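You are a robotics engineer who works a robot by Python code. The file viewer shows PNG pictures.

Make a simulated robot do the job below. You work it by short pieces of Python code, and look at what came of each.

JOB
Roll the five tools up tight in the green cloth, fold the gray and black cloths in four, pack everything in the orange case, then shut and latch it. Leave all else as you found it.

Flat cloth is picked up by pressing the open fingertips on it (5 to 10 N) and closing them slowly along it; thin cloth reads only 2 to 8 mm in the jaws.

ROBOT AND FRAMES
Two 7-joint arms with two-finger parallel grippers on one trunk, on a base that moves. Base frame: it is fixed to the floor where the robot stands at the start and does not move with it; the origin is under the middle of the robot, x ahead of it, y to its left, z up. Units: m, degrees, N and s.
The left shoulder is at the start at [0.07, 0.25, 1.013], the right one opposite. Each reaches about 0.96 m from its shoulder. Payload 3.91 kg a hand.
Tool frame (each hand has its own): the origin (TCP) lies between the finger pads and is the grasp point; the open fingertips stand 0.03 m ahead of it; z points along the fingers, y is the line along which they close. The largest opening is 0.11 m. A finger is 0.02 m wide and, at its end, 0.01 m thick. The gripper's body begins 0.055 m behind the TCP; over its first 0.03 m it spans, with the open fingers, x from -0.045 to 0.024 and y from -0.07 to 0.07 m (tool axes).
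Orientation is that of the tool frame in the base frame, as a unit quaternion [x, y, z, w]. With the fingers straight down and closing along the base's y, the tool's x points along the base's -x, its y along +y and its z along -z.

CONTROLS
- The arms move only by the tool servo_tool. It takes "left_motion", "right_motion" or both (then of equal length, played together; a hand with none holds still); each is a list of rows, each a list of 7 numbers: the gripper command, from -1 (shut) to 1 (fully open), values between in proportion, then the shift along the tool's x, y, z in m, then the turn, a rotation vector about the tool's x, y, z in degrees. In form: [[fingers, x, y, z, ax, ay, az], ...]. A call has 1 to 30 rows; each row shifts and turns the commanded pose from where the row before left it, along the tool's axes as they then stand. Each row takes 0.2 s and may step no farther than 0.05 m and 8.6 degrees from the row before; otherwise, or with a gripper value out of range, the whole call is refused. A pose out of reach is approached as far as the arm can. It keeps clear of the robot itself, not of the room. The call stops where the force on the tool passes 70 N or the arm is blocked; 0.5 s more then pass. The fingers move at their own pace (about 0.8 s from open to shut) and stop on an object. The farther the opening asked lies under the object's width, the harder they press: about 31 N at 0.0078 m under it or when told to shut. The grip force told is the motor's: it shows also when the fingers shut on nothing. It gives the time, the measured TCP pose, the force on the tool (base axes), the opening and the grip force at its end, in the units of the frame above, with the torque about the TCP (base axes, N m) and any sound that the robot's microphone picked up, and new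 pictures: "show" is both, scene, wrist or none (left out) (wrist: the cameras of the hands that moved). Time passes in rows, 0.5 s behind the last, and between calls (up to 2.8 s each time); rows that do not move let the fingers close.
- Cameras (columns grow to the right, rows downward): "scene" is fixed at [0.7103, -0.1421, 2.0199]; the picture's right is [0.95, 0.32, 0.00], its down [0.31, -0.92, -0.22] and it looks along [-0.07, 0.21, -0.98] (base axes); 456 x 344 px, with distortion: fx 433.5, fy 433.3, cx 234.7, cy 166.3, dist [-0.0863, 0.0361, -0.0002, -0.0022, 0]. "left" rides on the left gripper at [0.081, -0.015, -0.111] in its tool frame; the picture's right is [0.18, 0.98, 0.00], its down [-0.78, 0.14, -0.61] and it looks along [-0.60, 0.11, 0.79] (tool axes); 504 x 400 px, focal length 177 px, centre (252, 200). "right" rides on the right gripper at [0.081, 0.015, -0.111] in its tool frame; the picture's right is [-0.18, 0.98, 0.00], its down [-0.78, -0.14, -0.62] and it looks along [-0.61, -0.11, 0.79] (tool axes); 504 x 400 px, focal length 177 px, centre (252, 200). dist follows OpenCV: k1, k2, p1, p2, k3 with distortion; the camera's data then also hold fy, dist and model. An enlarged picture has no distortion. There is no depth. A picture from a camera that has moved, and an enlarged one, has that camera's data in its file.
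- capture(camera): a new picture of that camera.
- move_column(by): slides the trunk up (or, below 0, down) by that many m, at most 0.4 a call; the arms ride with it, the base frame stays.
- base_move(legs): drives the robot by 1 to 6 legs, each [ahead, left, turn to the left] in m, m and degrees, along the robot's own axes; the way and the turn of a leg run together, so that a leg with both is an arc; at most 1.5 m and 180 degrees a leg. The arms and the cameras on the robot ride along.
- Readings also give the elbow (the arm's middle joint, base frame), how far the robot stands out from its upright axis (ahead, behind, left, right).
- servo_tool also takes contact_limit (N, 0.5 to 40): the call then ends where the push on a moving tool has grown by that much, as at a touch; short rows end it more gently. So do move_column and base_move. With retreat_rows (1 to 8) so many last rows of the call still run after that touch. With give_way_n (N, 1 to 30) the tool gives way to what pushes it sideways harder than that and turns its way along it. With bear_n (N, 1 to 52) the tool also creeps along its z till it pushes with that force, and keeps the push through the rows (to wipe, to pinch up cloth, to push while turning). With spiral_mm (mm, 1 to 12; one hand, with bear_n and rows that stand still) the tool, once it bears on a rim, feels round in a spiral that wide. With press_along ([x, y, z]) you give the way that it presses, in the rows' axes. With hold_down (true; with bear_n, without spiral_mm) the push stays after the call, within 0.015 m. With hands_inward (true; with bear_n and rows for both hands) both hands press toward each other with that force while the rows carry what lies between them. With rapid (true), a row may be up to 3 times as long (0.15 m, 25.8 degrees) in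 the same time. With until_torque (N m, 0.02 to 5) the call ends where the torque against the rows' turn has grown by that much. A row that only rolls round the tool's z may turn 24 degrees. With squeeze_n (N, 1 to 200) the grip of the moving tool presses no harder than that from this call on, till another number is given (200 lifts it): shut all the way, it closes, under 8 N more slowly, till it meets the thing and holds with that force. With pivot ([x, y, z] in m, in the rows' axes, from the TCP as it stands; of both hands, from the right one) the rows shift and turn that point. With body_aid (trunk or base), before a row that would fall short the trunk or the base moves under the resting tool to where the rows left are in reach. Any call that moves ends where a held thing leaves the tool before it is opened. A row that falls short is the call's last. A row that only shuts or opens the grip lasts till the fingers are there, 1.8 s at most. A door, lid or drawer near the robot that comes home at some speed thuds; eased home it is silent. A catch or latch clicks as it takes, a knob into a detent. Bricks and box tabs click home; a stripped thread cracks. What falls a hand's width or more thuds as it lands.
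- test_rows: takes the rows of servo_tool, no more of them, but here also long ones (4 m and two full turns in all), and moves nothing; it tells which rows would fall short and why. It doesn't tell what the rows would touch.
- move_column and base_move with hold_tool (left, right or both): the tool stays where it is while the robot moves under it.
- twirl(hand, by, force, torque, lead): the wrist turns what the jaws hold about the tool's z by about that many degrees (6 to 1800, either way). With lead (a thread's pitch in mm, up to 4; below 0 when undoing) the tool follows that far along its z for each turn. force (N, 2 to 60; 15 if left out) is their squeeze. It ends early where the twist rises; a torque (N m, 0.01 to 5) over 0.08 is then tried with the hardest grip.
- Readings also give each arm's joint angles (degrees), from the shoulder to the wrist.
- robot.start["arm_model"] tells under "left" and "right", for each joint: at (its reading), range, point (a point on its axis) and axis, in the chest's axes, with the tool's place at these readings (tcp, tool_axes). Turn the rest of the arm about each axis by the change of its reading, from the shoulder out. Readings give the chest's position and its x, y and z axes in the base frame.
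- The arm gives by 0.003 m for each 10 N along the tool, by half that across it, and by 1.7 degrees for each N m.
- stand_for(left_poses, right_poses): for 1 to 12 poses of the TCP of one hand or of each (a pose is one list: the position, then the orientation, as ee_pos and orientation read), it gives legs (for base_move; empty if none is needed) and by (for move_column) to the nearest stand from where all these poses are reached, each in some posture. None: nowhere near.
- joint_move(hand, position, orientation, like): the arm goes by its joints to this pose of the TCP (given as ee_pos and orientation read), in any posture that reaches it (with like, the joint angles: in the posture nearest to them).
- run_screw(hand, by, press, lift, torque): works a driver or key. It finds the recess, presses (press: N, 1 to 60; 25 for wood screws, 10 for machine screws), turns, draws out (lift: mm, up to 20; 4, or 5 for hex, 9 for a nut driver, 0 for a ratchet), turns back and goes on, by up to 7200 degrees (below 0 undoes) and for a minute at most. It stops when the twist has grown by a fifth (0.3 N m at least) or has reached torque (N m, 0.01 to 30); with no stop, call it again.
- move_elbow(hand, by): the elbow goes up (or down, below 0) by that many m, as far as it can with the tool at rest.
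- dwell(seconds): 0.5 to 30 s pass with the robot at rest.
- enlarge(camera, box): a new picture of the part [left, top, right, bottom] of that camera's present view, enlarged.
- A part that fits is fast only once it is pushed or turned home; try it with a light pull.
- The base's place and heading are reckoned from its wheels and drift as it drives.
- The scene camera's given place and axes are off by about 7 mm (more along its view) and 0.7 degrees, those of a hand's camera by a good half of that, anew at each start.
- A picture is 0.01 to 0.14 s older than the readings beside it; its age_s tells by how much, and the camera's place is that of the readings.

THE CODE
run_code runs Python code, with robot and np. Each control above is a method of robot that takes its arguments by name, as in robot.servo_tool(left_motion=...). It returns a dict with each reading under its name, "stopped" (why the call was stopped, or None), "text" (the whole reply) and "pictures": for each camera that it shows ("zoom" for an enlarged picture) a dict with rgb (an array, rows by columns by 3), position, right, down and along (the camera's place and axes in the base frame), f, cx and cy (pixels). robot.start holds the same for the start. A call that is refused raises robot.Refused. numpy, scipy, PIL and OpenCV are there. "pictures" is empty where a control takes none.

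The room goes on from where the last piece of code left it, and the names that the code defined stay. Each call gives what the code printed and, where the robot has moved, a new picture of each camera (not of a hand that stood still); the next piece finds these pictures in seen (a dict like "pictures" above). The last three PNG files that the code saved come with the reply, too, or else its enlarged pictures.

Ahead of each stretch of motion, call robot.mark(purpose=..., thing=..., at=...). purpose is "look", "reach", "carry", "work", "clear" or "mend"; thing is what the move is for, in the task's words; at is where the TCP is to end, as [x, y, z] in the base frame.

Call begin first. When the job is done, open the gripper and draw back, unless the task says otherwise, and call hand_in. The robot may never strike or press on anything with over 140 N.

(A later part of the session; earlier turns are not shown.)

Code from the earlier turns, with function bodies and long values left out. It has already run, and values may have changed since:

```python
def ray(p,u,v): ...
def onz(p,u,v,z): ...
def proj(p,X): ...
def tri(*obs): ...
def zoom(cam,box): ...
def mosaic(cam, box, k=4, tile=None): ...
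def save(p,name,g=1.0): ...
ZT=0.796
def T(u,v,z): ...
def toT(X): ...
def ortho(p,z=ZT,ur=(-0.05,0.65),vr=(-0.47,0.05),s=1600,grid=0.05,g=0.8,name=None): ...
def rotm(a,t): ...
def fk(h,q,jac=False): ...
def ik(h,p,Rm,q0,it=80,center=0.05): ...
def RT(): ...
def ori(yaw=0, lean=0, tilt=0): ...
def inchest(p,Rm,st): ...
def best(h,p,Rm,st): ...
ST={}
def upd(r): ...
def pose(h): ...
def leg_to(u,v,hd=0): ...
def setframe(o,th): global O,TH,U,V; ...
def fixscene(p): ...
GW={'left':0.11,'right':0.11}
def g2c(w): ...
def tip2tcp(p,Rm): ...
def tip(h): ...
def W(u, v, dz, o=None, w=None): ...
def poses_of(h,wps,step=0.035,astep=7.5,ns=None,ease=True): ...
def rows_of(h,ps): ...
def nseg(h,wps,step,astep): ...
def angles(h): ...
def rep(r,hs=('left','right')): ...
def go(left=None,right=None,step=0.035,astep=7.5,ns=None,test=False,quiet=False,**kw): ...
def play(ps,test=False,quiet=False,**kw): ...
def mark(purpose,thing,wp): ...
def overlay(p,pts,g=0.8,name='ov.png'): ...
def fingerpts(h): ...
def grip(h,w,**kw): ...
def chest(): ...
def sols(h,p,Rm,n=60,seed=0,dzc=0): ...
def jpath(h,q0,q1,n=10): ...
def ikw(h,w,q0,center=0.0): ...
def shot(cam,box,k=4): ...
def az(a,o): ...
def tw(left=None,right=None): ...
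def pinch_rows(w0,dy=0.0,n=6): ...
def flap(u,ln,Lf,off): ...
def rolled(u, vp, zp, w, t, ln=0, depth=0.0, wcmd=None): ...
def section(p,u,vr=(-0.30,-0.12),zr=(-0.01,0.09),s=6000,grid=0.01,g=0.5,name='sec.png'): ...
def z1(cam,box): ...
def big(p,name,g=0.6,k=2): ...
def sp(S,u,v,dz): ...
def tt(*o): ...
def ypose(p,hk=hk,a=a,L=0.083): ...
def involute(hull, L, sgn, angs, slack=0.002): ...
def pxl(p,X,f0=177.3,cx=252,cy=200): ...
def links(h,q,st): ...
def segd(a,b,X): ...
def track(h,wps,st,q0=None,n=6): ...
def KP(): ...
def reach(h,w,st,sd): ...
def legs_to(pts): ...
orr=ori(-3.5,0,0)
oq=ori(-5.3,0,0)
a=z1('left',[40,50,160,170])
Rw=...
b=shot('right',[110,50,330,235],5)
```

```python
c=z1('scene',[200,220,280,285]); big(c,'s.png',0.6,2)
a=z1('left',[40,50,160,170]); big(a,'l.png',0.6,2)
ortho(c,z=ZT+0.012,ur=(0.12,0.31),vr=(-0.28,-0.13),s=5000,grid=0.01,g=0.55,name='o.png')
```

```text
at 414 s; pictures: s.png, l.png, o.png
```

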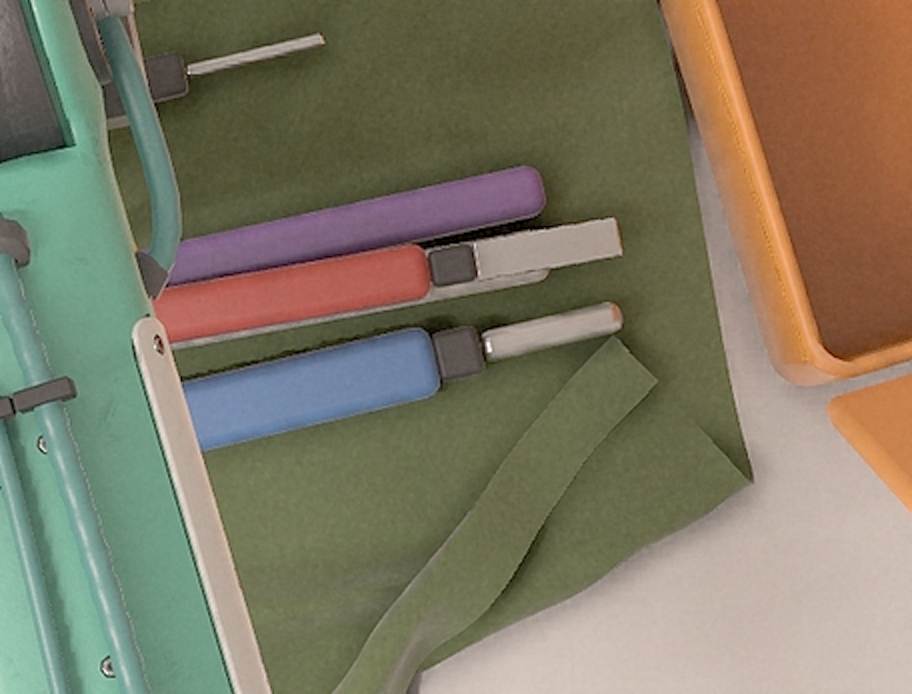

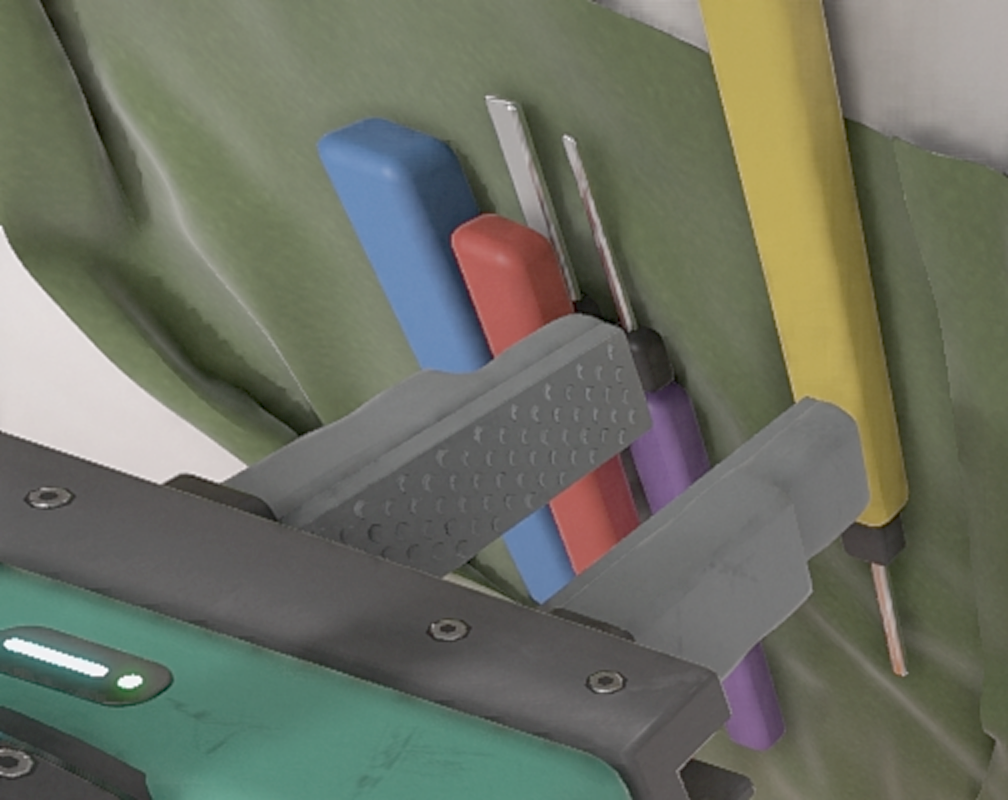

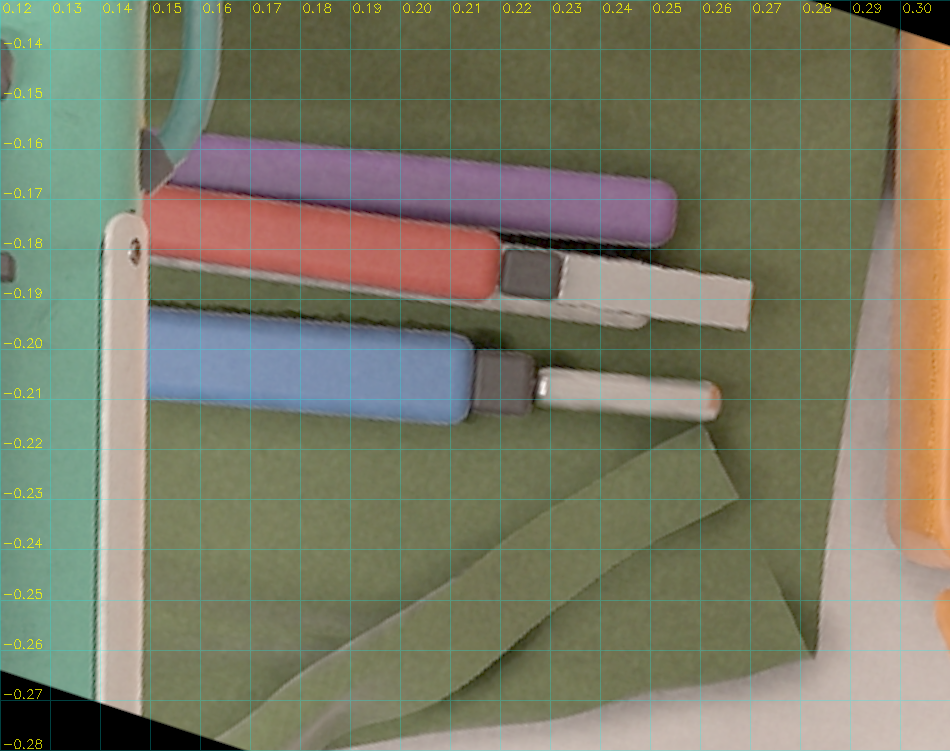

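```python
oy=ori(-4.7,0,0)
go(right=[W(0.125,-0.114,0.011,oy,0.030)],ns=[3],quiet=True)
grip('right',0.0,squeeze_n=18)
if 0.012<ST['right_gripper_width']<0.019:
    mark('mend','yellow tool',W(0.175,-0.205,0.029,oy))
    go(right=[W(0.128,-0.118,0.042,oy,0.0),W(0.145,-0.15,0.054,oy,0.0),W(0.175,-0.205,0.05,oy,0.0),W(0.175,-0.205,0.033,oy,0.0)],ns=[2,2,3,2])
b=shot('right',[170,40,330,200],5); ortho(b,z=ZT+0.028,ur=(0.07,0.22),vr=(-0.24,-0.14),s=6000,grid=0.01,g=0.55,name='o.png'); print(toT(b['position']))
a=z1('left',[40,50,160,170]); big(a,'l.png',0.6,2)
```

```text
t 416.0 stopped: None
  right tip [ 0.1245 -0.1131] dz 0.0108 z [-0. -0. -1.] y [ 0.08  1.   -0.  ] w 0.015 gf 18.2 F [-0.3  0.5  0.1] q [68, 11, -94, 98, 68, -85, 93] elb [ 0.09 -0.48  1.07]
  > right joints allow a turn about the tool's z of: [100.0, -270.0]
t 418.6 stopped: None
  right tip [ 0.1747 -0.2049] dz 0.0323 z [ 0. -0. -1.] y [ 0.08  1.   -0.  ] w 0.015 gf 17.8 F [-0.1  0.3  0.1] q [72, 23, -92, 101, 71, -84, 84] elb [ 0.08 -0.56  1.09]
  > right joints allow a turn about the tool's z of: [110.0, -250.0]
[ 0.096  -0.1832  0.9689]
at 419 s; pictures: scene, right, o.png, l.png
```

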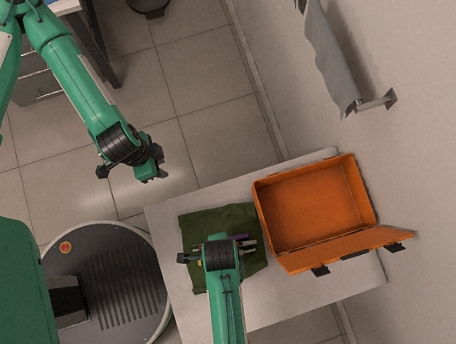

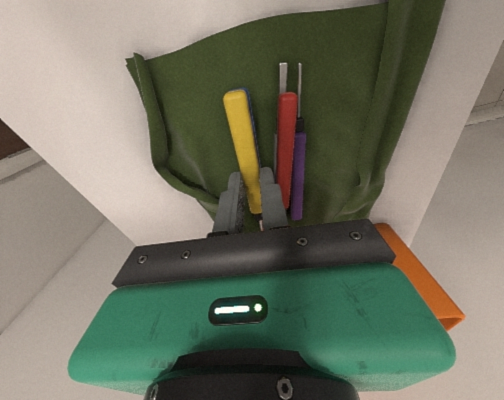

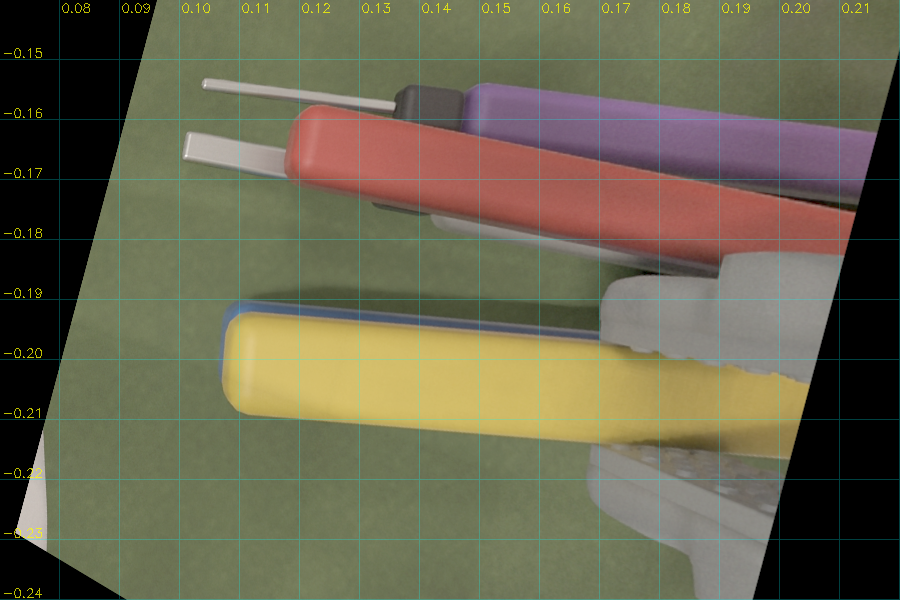

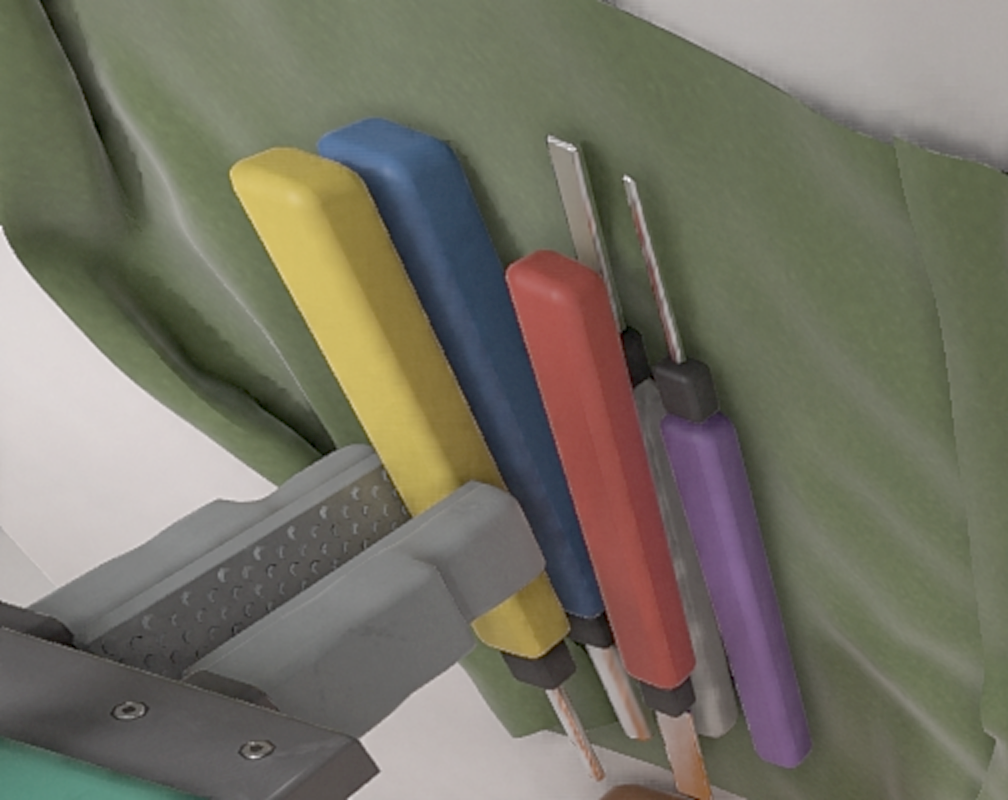

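```python
go(right=[W(0.175,-0.2045,0.0292,oy,0.0)],ns=[1],quiet=True)
grip('right',0.023)
def rowc(w,vf=-0.2148): return vf+w/2
Rw=[W(0.175,-0.203,0.042,oy,0.026),W(0.178,-0.184,0.042,oy,0.074),W(0.178,-0.183,0.03,oy,0.076),W(0.178,-0.183,0.005,oy,0.076)]
mark('mend','five tools',W(0.178,-0.192,0.005,oy))
go(right=Rw,ns=[1,3,1,2])
b=shot('right',[170,40,340,220],5); ortho(b,z=ZT+0.015,ur=(0.07,0.25),vr=(-0.24,-0.13),s=6000,grid=0.01,g=0.55,name='o.png'); print(toT(b['position']))
a=z1('left',[40,50,160,170]); big(a,'l.png',0.6,2)
```

```text
t 419.7 stopped: None
  right tip [ 0.1758 -0.2048] dz 0.0299 z [-0. -0. -1.] y [ 0.08  1.   -0.  ] w 0.0231 gf 0.1 F [-0.1  0.2  0.4] q [71, 23, -92, 101, 71, -84, 83] elb [ 0.08 -0.56  1.09]
  > right joints allow a turn about the tool's z of: [110.0, -250.0]
t 421.6 stopped: None
  right tip [ 0.178 -0.183] dz 0.0045 z [ 0.  0. -1.] y [0.08 1.   0.  ] w 0.0744 gf 0.2 F [0.  0.  0.3] q [69, 20, -93, 97, 69, -83, 83] elb [ 0.08 -0.54  1.08]
  > right joints allow a turn about the tool's z of: [120.0, -260.0]
[ 0.0987 -0.1618  0.9409]
at 422 s; pictures: scene, right, o.png, l.png
```

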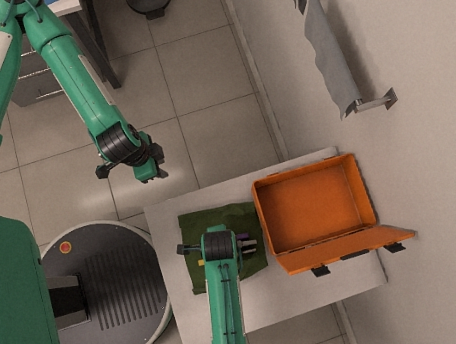

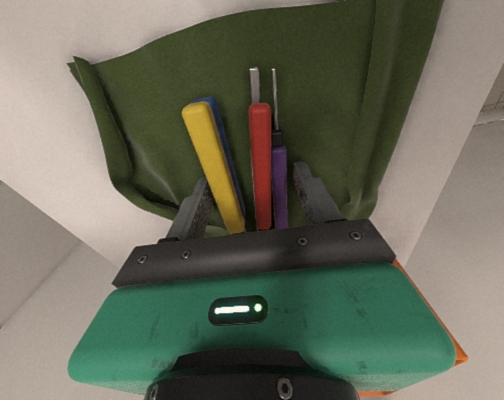

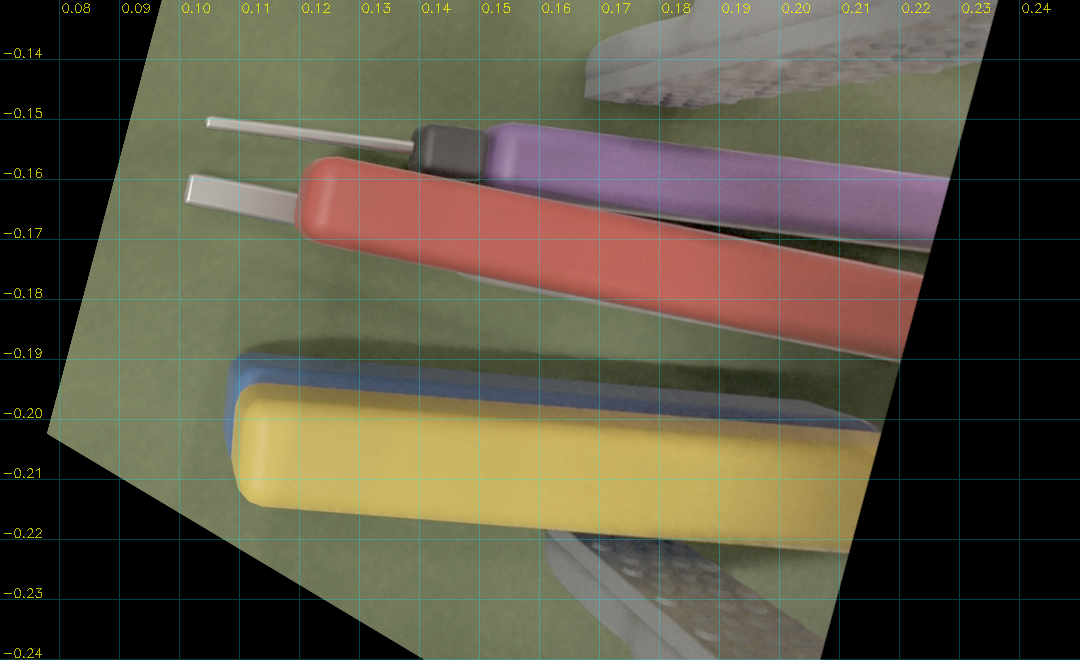

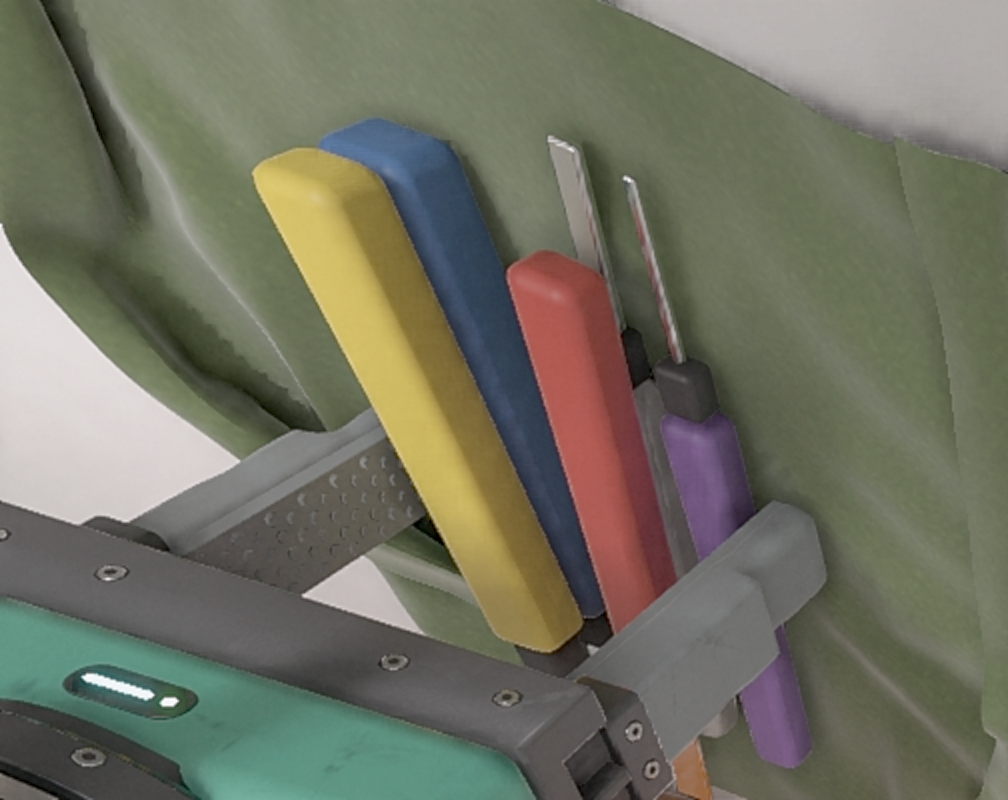

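```python
ws=[0.068,0.062,0.056,0.051,0.047,0.044]
Rw=[W(0.178,-0.215+w/2 if w<0.066 else -0.1835,0.0048,oy,w) for w in ws]
go(right=Rw,ns=[1,2,2,2,2,2],squeeze_n=25,quiet=True)
r=grip('right',0.0,squeeze_n=25)
b=shot('right',[170,40,340,220],5); ortho(b,z=ZT+0.015,ur=(0.07,0.25),vr=(-0.24,-0.13),s=6000,grid=0.01,g=0.55,name='o.png'); print(toT(b['position']))
a=z1('left',[40,50,160,170]); big(a,'l.png',0.6,2)
```

```text
t 429.6 stopped: None
  right tip [ 0.178  -0.1929] dz 0.0048 z [-0. -0. -1.] y [ 0.08  1.   -0.  ] w 0.0426 gf 23.3 F [-0.1 -0.   0.2] q [69, 21, -93, 97, 70, -82, 82] elb [ 0.08 -0.55  1.08]
  > right joints allow a turn about the tool's z of: [120.0, -250.0]
[ 0.0997 -0.1718  0.9415]
at 436 s; pictures: scene, right, o.png, l.png
```

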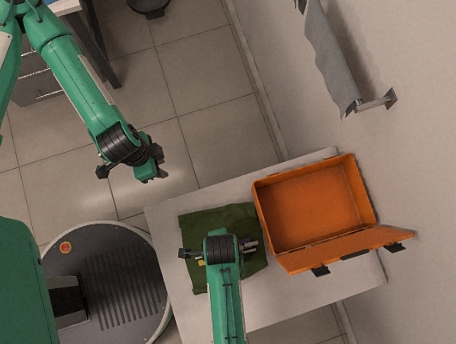

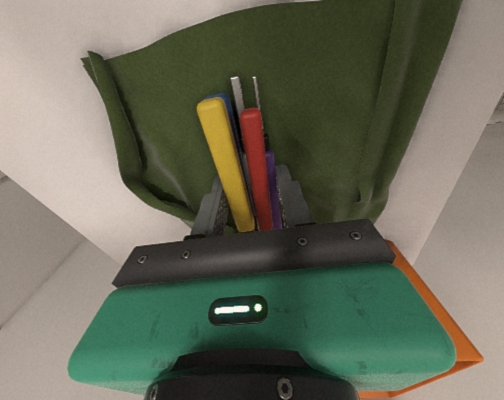

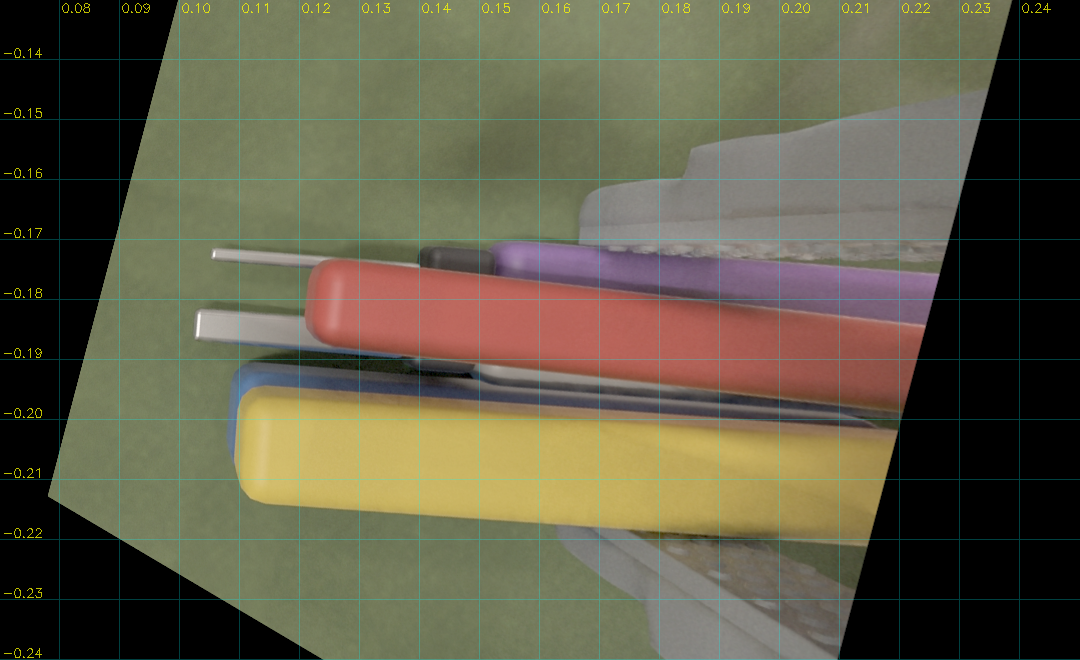

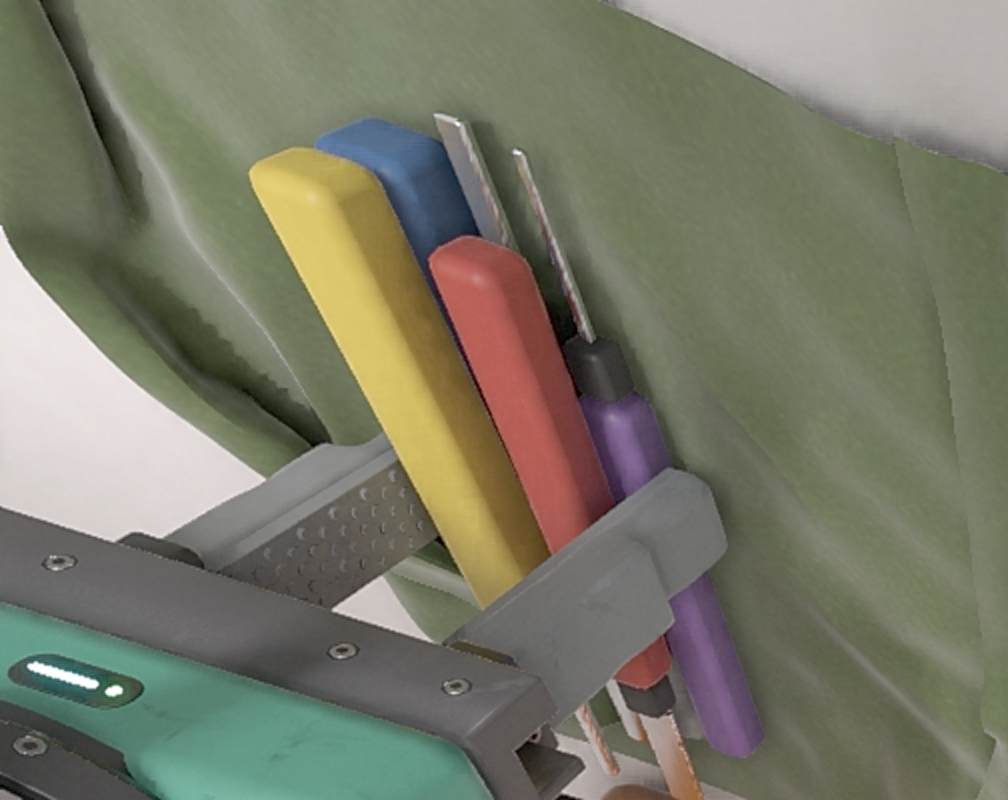

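```python
grip('right',0.056)
Rw=[W(0.178,-0.193,0.05,oy,0.056),W(0.225,-0.235,0.055,ori(10,3,0),0.035),W(0.243,-0.247,0.04,ori(22,5,0),0.026)]
Lw=[W(0.085,-0.02,0.125,ori(0,15,-5),0.026),W(0.075,-0.18,0.085,ori(-3,16,0),0.026),W(0.085,-0.26,0.045,ori(-5,18,0),0.026)]
r=tw(Lw,Rw)
if 'every row' in r['text']:
    mark('reach','green cloth',Rw[-1])
    go(left=Lw,right=Rw,ns=[3,5,4])
    a=shot('left',[190,95,330,230],6); save(a,'l.png',0.55)
    b=shot('right',[130,10,330,230],5); save(b,'r.png',0.55)
    ortho(b,z=ZT+0.006,ur=(0.12,0.31),vr=(-0.31,-0.16),s=5000,grid=0.01,g=0.55,name='o.png'); print(toT(b['position']))
```

```text
t 439.0 stopped: None
  right tip [ 0.1781 -0.1929] dz 0.0050 z [-0.01  0.   -1.  ] y [ 0.08  1.   -0.  ] w 0.0555 gf 0.1 F [-0.   0.5  0. ] q [69, 21, -93, 97, 70, -82, 82] elb [ 0.08 -0.55  1.08]
  > right joints allow a turn about the tool's z of: [120.0, -250.0]
every row is in reach
t 442.7 stopped: None
  left tip [ 0.0841 -0.2609] dz 0.0447 z [ 0.3  -0.   -0.95] y [0.09 1.   0.03] w 0.0261 gf 0.1 F [-0.8 -0.3 -0.5] q [79, 4, -106, 111, -123, 85, -72] elb [0.12 0.09 1.13]
  right tip [ 0.2431 -0.2472] dz 0.0403 z [ 0.09  0.   -1.  ] y [-0.38  0.93 -0.03] w 0.0255 gf 0.0 F [-0.   0.3  0.4] q [75, 26, -93, 96, 70, -80, 49] elb [ 0.08 -0.58  1.12]
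  > left joints allow a turn about the tool's z of: [110.0, -280.0]
  > right joints allow a turn about the tool's z of: [150.0, -220.0]
[ 0.1507 -0.2643  0.9687]
at 443 s; pictures: scene, right, left, l.png, r.png, o.png
```

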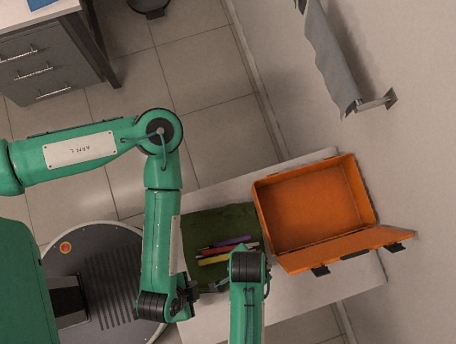

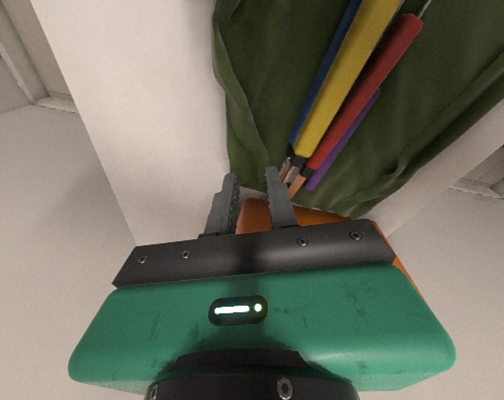

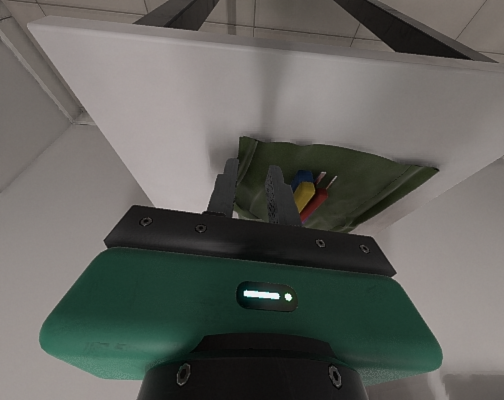

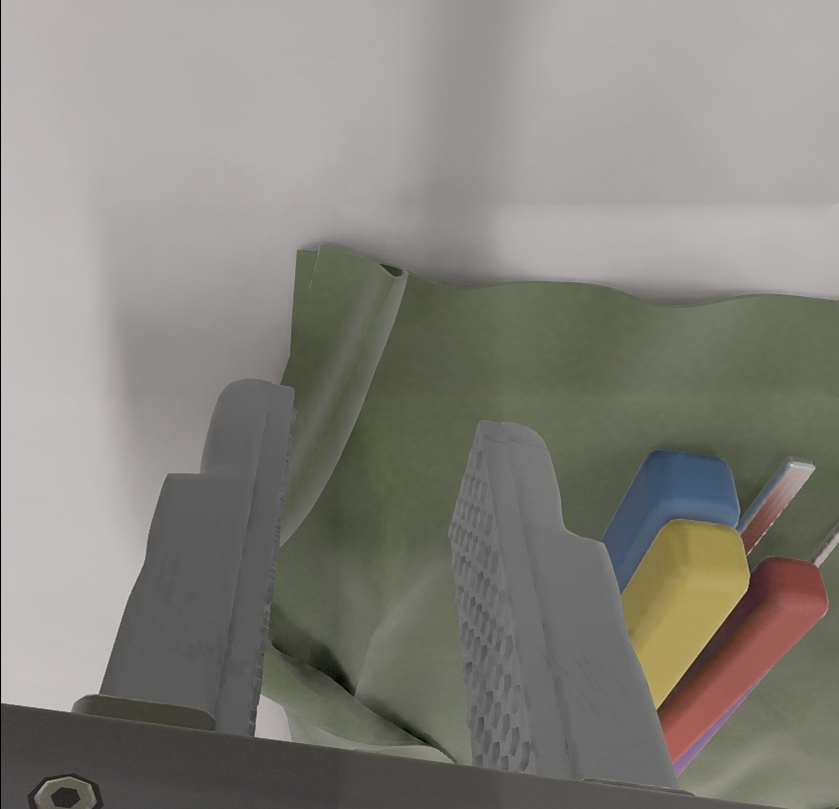

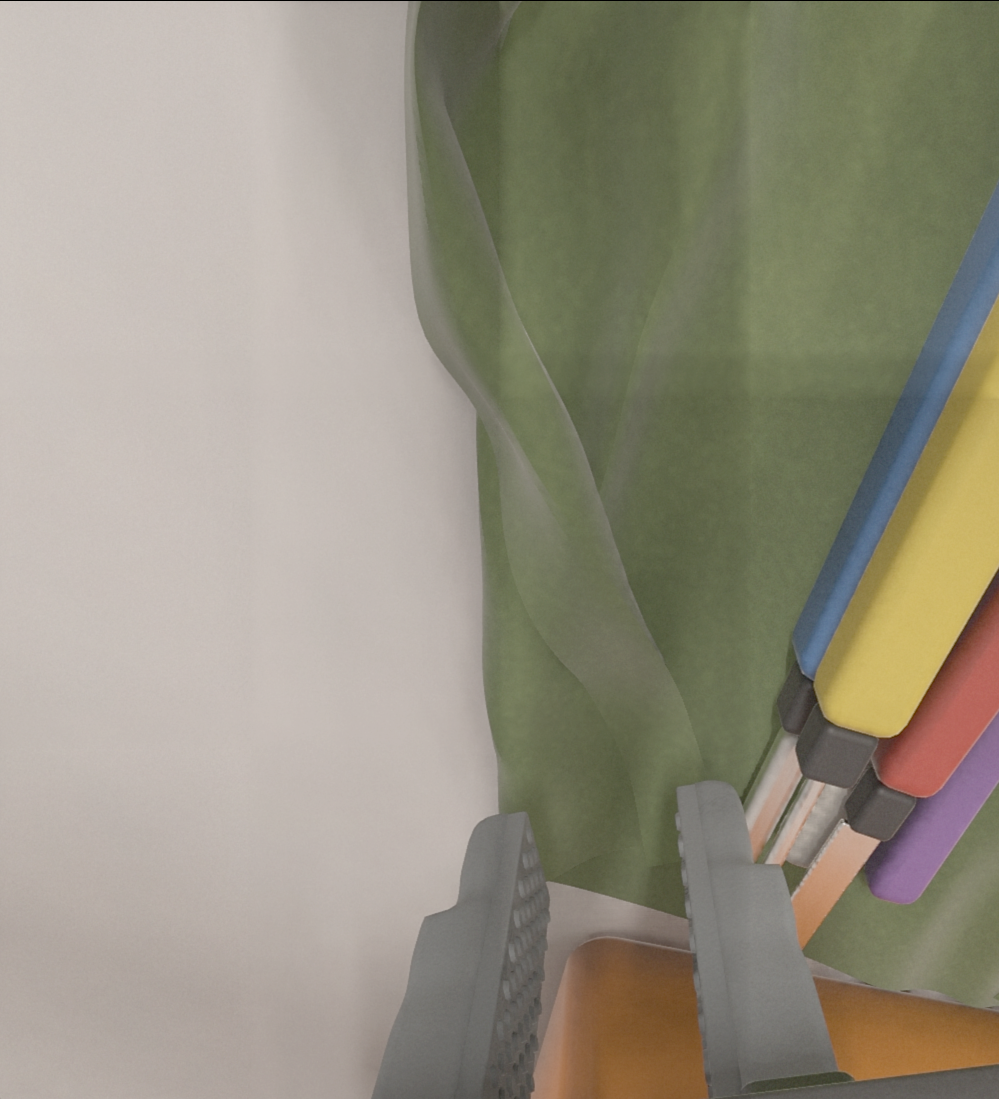

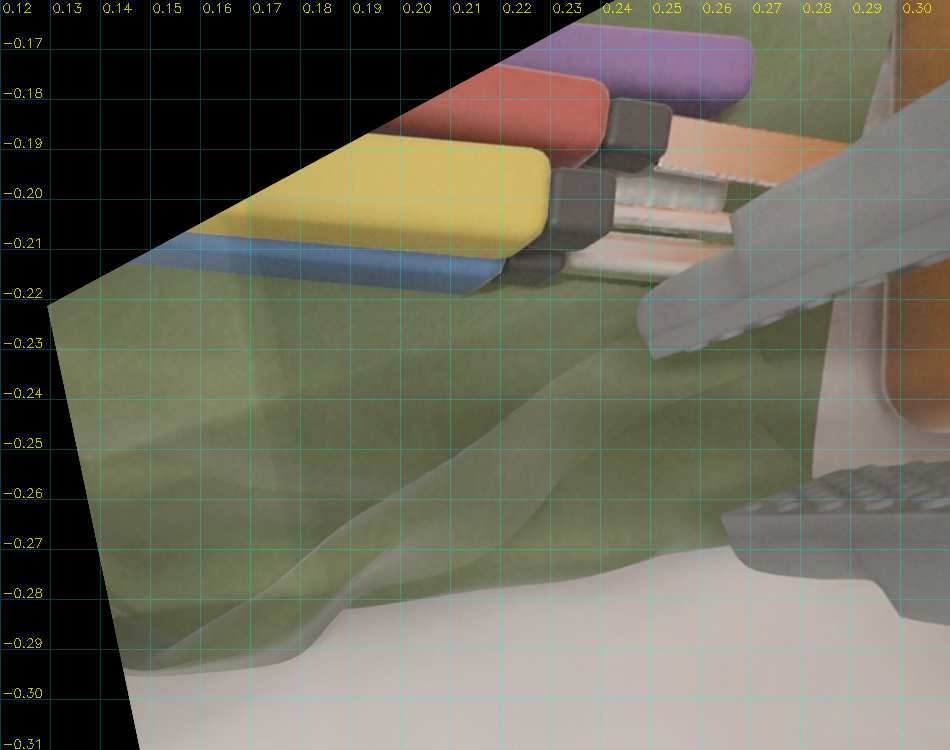

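```python
ortho(a,z=ZT+0.0105,ur=(0.05,0.17),vr=(-0.30,-0.20),s=8000,grid=0.01,g=0.5,name='o.png'); print(toT(a['position']))
b2=z1('right',[170,0,290,90]); big(b2,'r.png',0.5,2)
```

```text
[-0.0369 -0.2688  0.9491]
at 443 s; pictures: o.png, r.png
```

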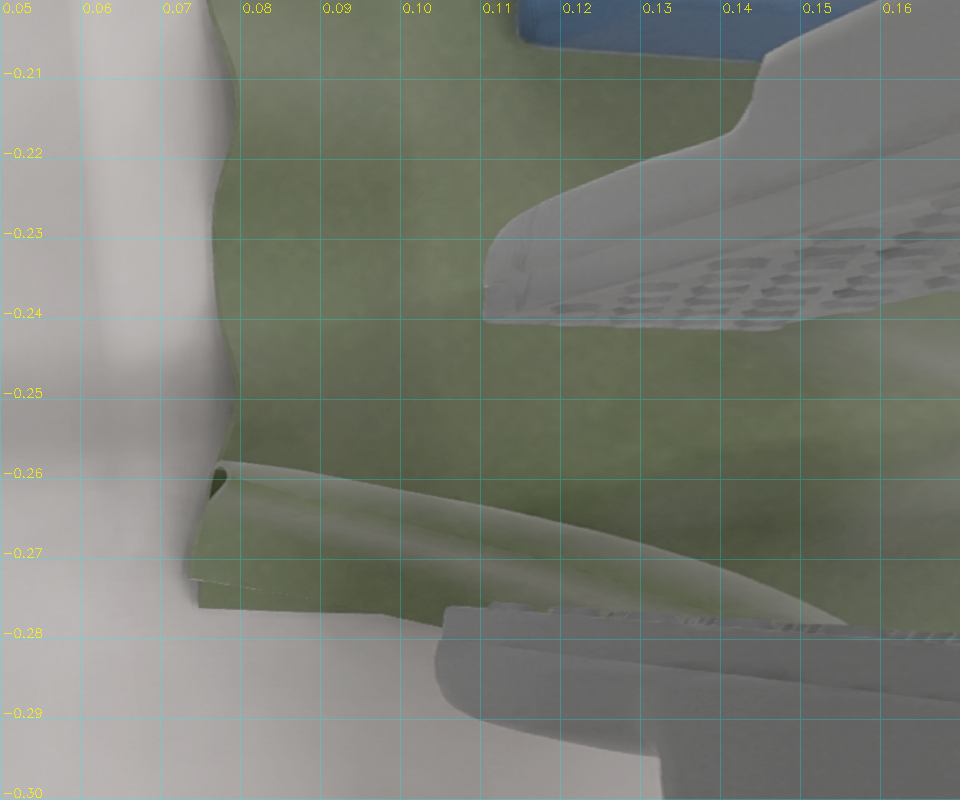

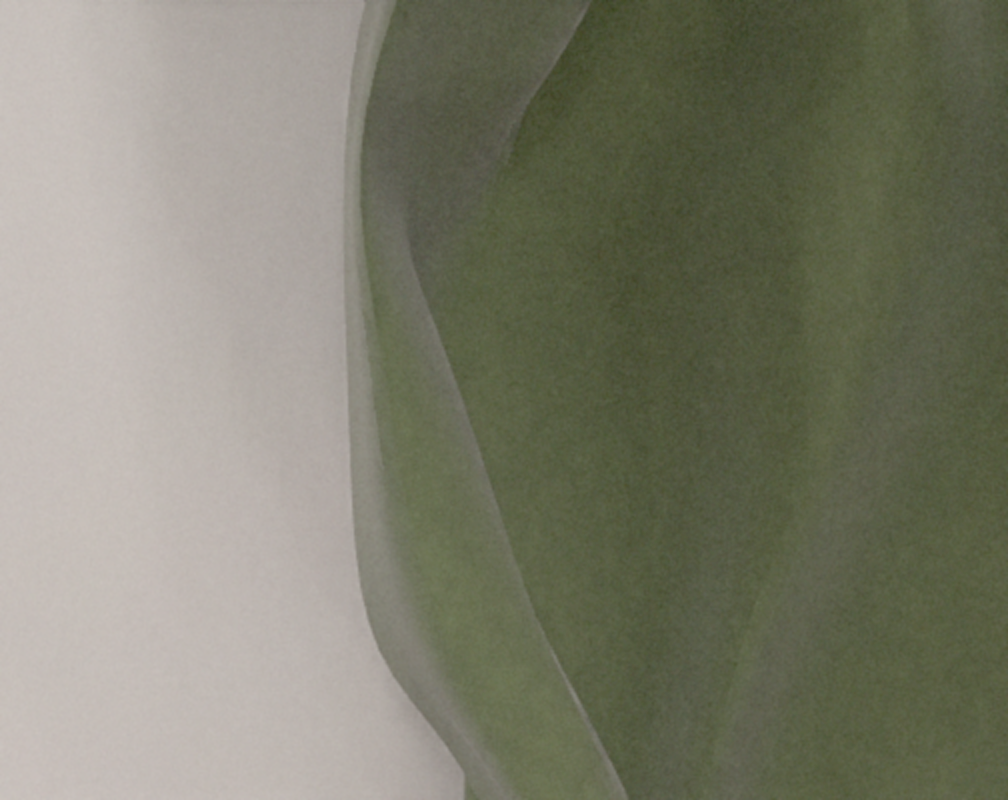

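```python
oL=ori(-10,15,0); oR=ori(25,5,0)
Lw=[W(0.096,-0.2645,0.025,oL,0.017),W(0.096,-0.2645,0.0145,oL,0.017)]
Rw=[W(0.246,-0.2485,0.02,oR,0.021),W(0.246,-0.2485,0.0065,oR,0.021)]
mark('reach','green cloth',Rw[-1])
go(left=Lw,right=Rw,ns=[2,2])
r=upd(robot.servo_tool(left_motion=[[g2c(0.017),0,0,0,0,0,0]]*4,right_motion=[[g2c(0.021),0,0,0,0,0,0]]*4,bear_n=5)); rep(r)
r=upd(robot.servo_tool(left_motion=pinch_rows(0.017,0.8,4),right_motion=pinch_rows(0.021,0.8,4),bear_n=5,squeeze_n=20)); GW['left']=GW['right']=0.0; rep(r)
a=z1('left',[200,120,310,210]); big(a,'l.png',0.55,2)
b=z1('right',[190,100,320,210]); big(b,'r.png',0.55,2)
```

```text
t 444.5 stopped: None
  left tip [ 0.0963 -0.2634] dz 0.0151 z [ 0.26  0.   -0.97] y [0.16 0.99 0.05] w 0.0168 gf 0.0 F [-0.9 -0.  -0.5] q [78, 4, -108, 106, -122, 81, -80] elb [0.12 0.08 1.12]
  right tip [ 0.2458 -0.2484] dz 0.0069 z [ 0.08 -0.   -1.  ] y [-0.42  0.91 -0.04] w 0.0204 gf 0.0 F [-0.2  0.2  0.5] q [73, 26, -95, 93, 69, -77, 46] elb [ 0.08 -0.58  1.11]
  > left joints allow a turn about the tool's z of: [100.0, -290.0]
  > right joints allow a turn about the tool's z of: [150.0, -220.0]
t 445.6 stopped: None
  left tip [ 0.0968 -0.2641] dz 0.0112 z [ 0.26 -0.   -0.96] y [0.16 0.99 0.04] w 0.0165 gf 0.0 F [-1.6  1.1  7.3] q [78, 4, -108, 106, -123, 80, -80] elb [0.12 0.08 1.12]
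  right tip [ 0.246  -0.2483] dz 0.0028 z [ 0.08 -0.   -1.  ] y [-0.42  0.91 -0.04] w 0.0204 gf 0.0 F [-0.1 -0.2  4.2] q [73, 25, -96, 92, 69, -76, 45] elb [ 0.08 -0.58  1.1 ]
  > left joints allow a turn about the tool's z of: [100.0, -290.0]
  > right joints allow a turn about the tool's z of: [150.0, -220.0]
t 447.8 stopped: None
  left tip [ 0.0982 -0.2581] dz 0.0111 z [ 0.26  0.   -0.97] y [0.16 0.99 0.05] w 0.0021 gf 19.5 F [-1.  -0.9  4.1] q [78, 5, -109, 106, -123, 80, -80] elb [0.12 0.09 1.12]
  right tip [ 0.2424 -0.2399] dz 0.0025 z [ 0.09  0.   -1.  ] y [-0.42  0.91 -0.03] w 0.0 gf 24.5 F [0.2 0.1 4. ] q [72, 25, -95, 93, 68, -76, 46] elb [ 0.08 -0.57  1.1 ]
  > left joints allow a turn about the tool's z of: [100.0, -290.0]
  > right joints allow a turn about the tool's z of: [150.0, -220.0]
at 448 s; pictures: scene, right, left, l.png, r.png
```

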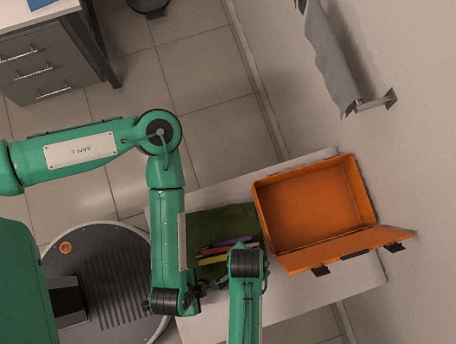

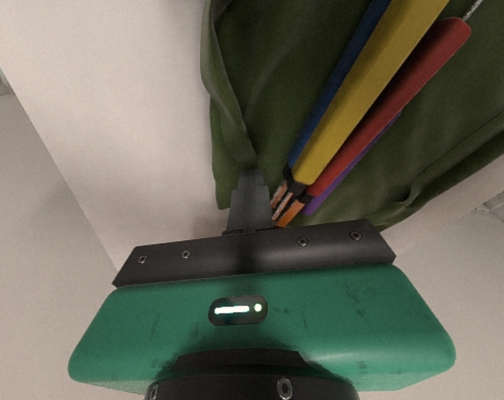

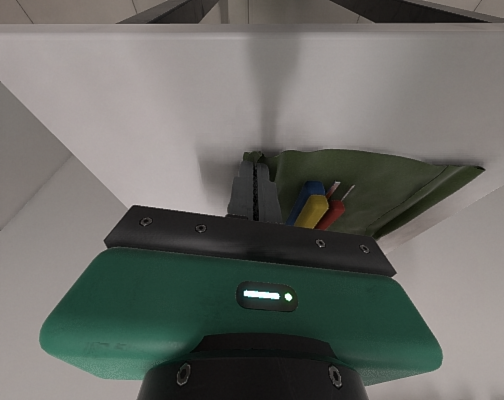

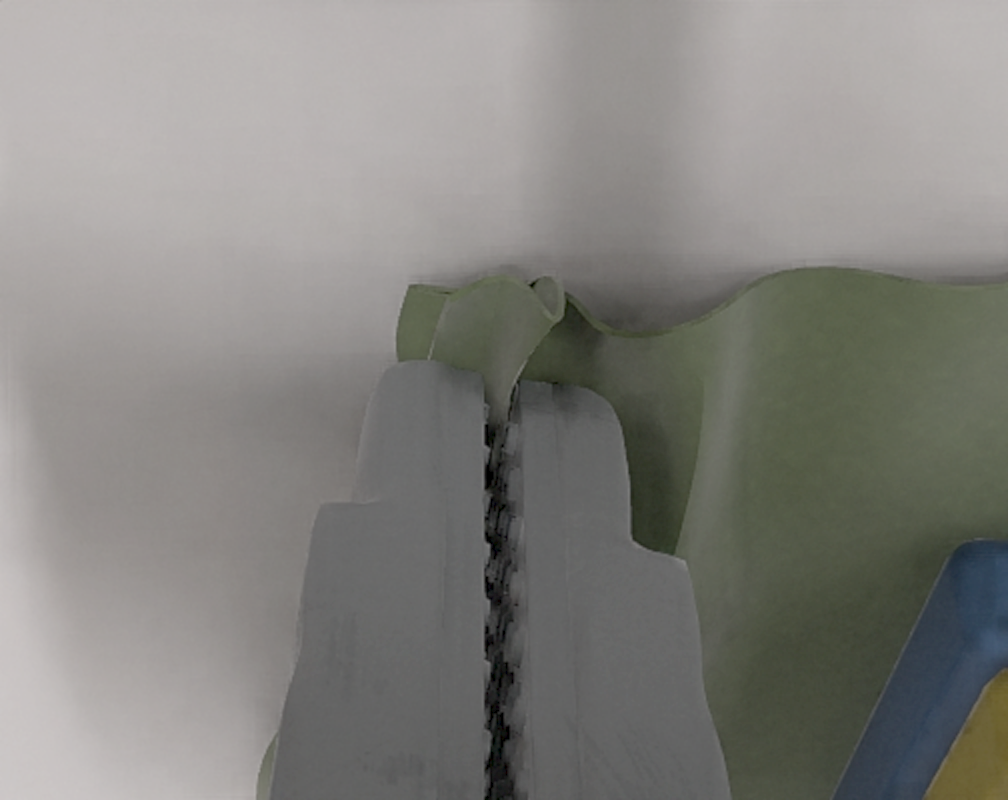

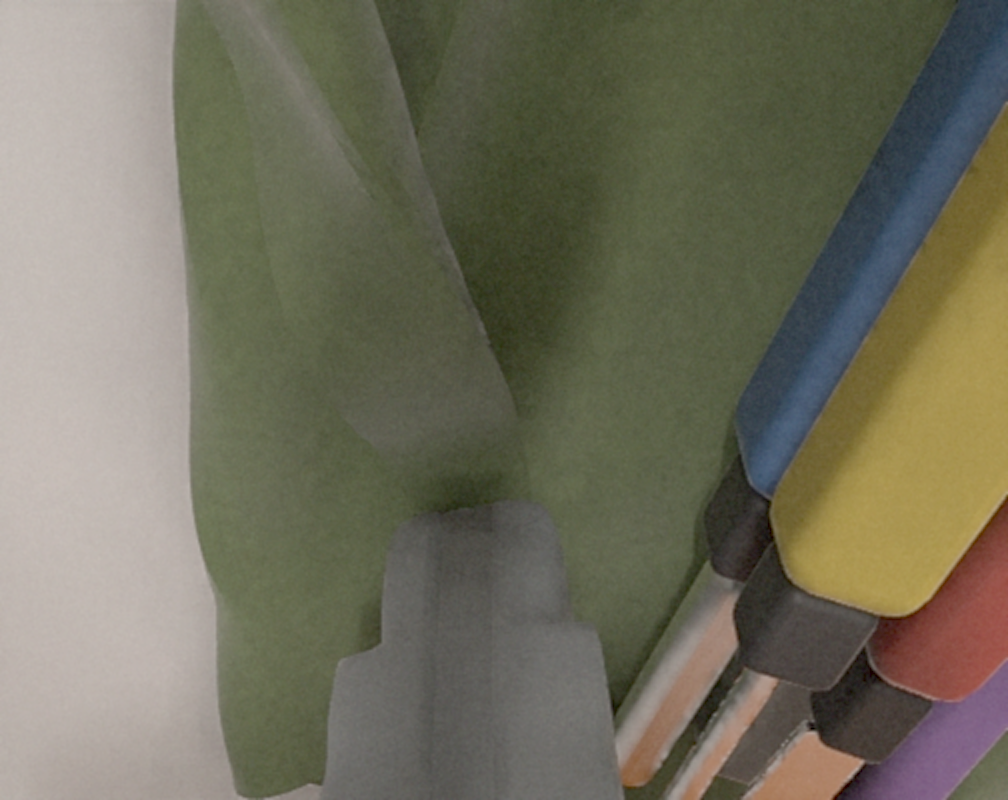

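```python
oR=az(30,ori(0,0,-5))
Rw=[W(0.241,-0.242,0.014,ori(25,5,0),0.005),W(0.222,-0.2485,0.03,oR,0.018),W(0.219,-0.2485,0.028,oR,0.018)]
mark('mend','green cloth',W(0.219,-0.2485,0.003,oR))
go(right=Rw,ns=[1,2,2])
b=shot('right',[170,70,320,220],6); save(b,'r.png',0.5)
ortho(b,z=ZT+0.008,ur=(0.15,0.29),vr=(-0.30,-0.2),s=7000,grid=0.01,g=0.5,name='o.png'); print(toT(b['position']))
a=z1('left',[225,165,300,225]); big(a,'l.png',0.5,2)
```

```text
t 449.3 stopped: None
  right tip [ 0.2194 -0.2485] dz 0.0260 z [ 0.05 -0.08 -1.  ] y [-0.49  0.86 -0.09] w 0.018 gf 0.2 F [0.3 0.5 0.1] q [75, 25, -96, 96, 71, -83, 44] elb [ 0.08 -0.57  1.12]
  > right joints allow a turn about the tool's z of: [150.0, -220.0]
[ 0.1358 -0.2652  0.9602]
at 449 s; pictures: scene, right, r.png, o.png, l.png
```

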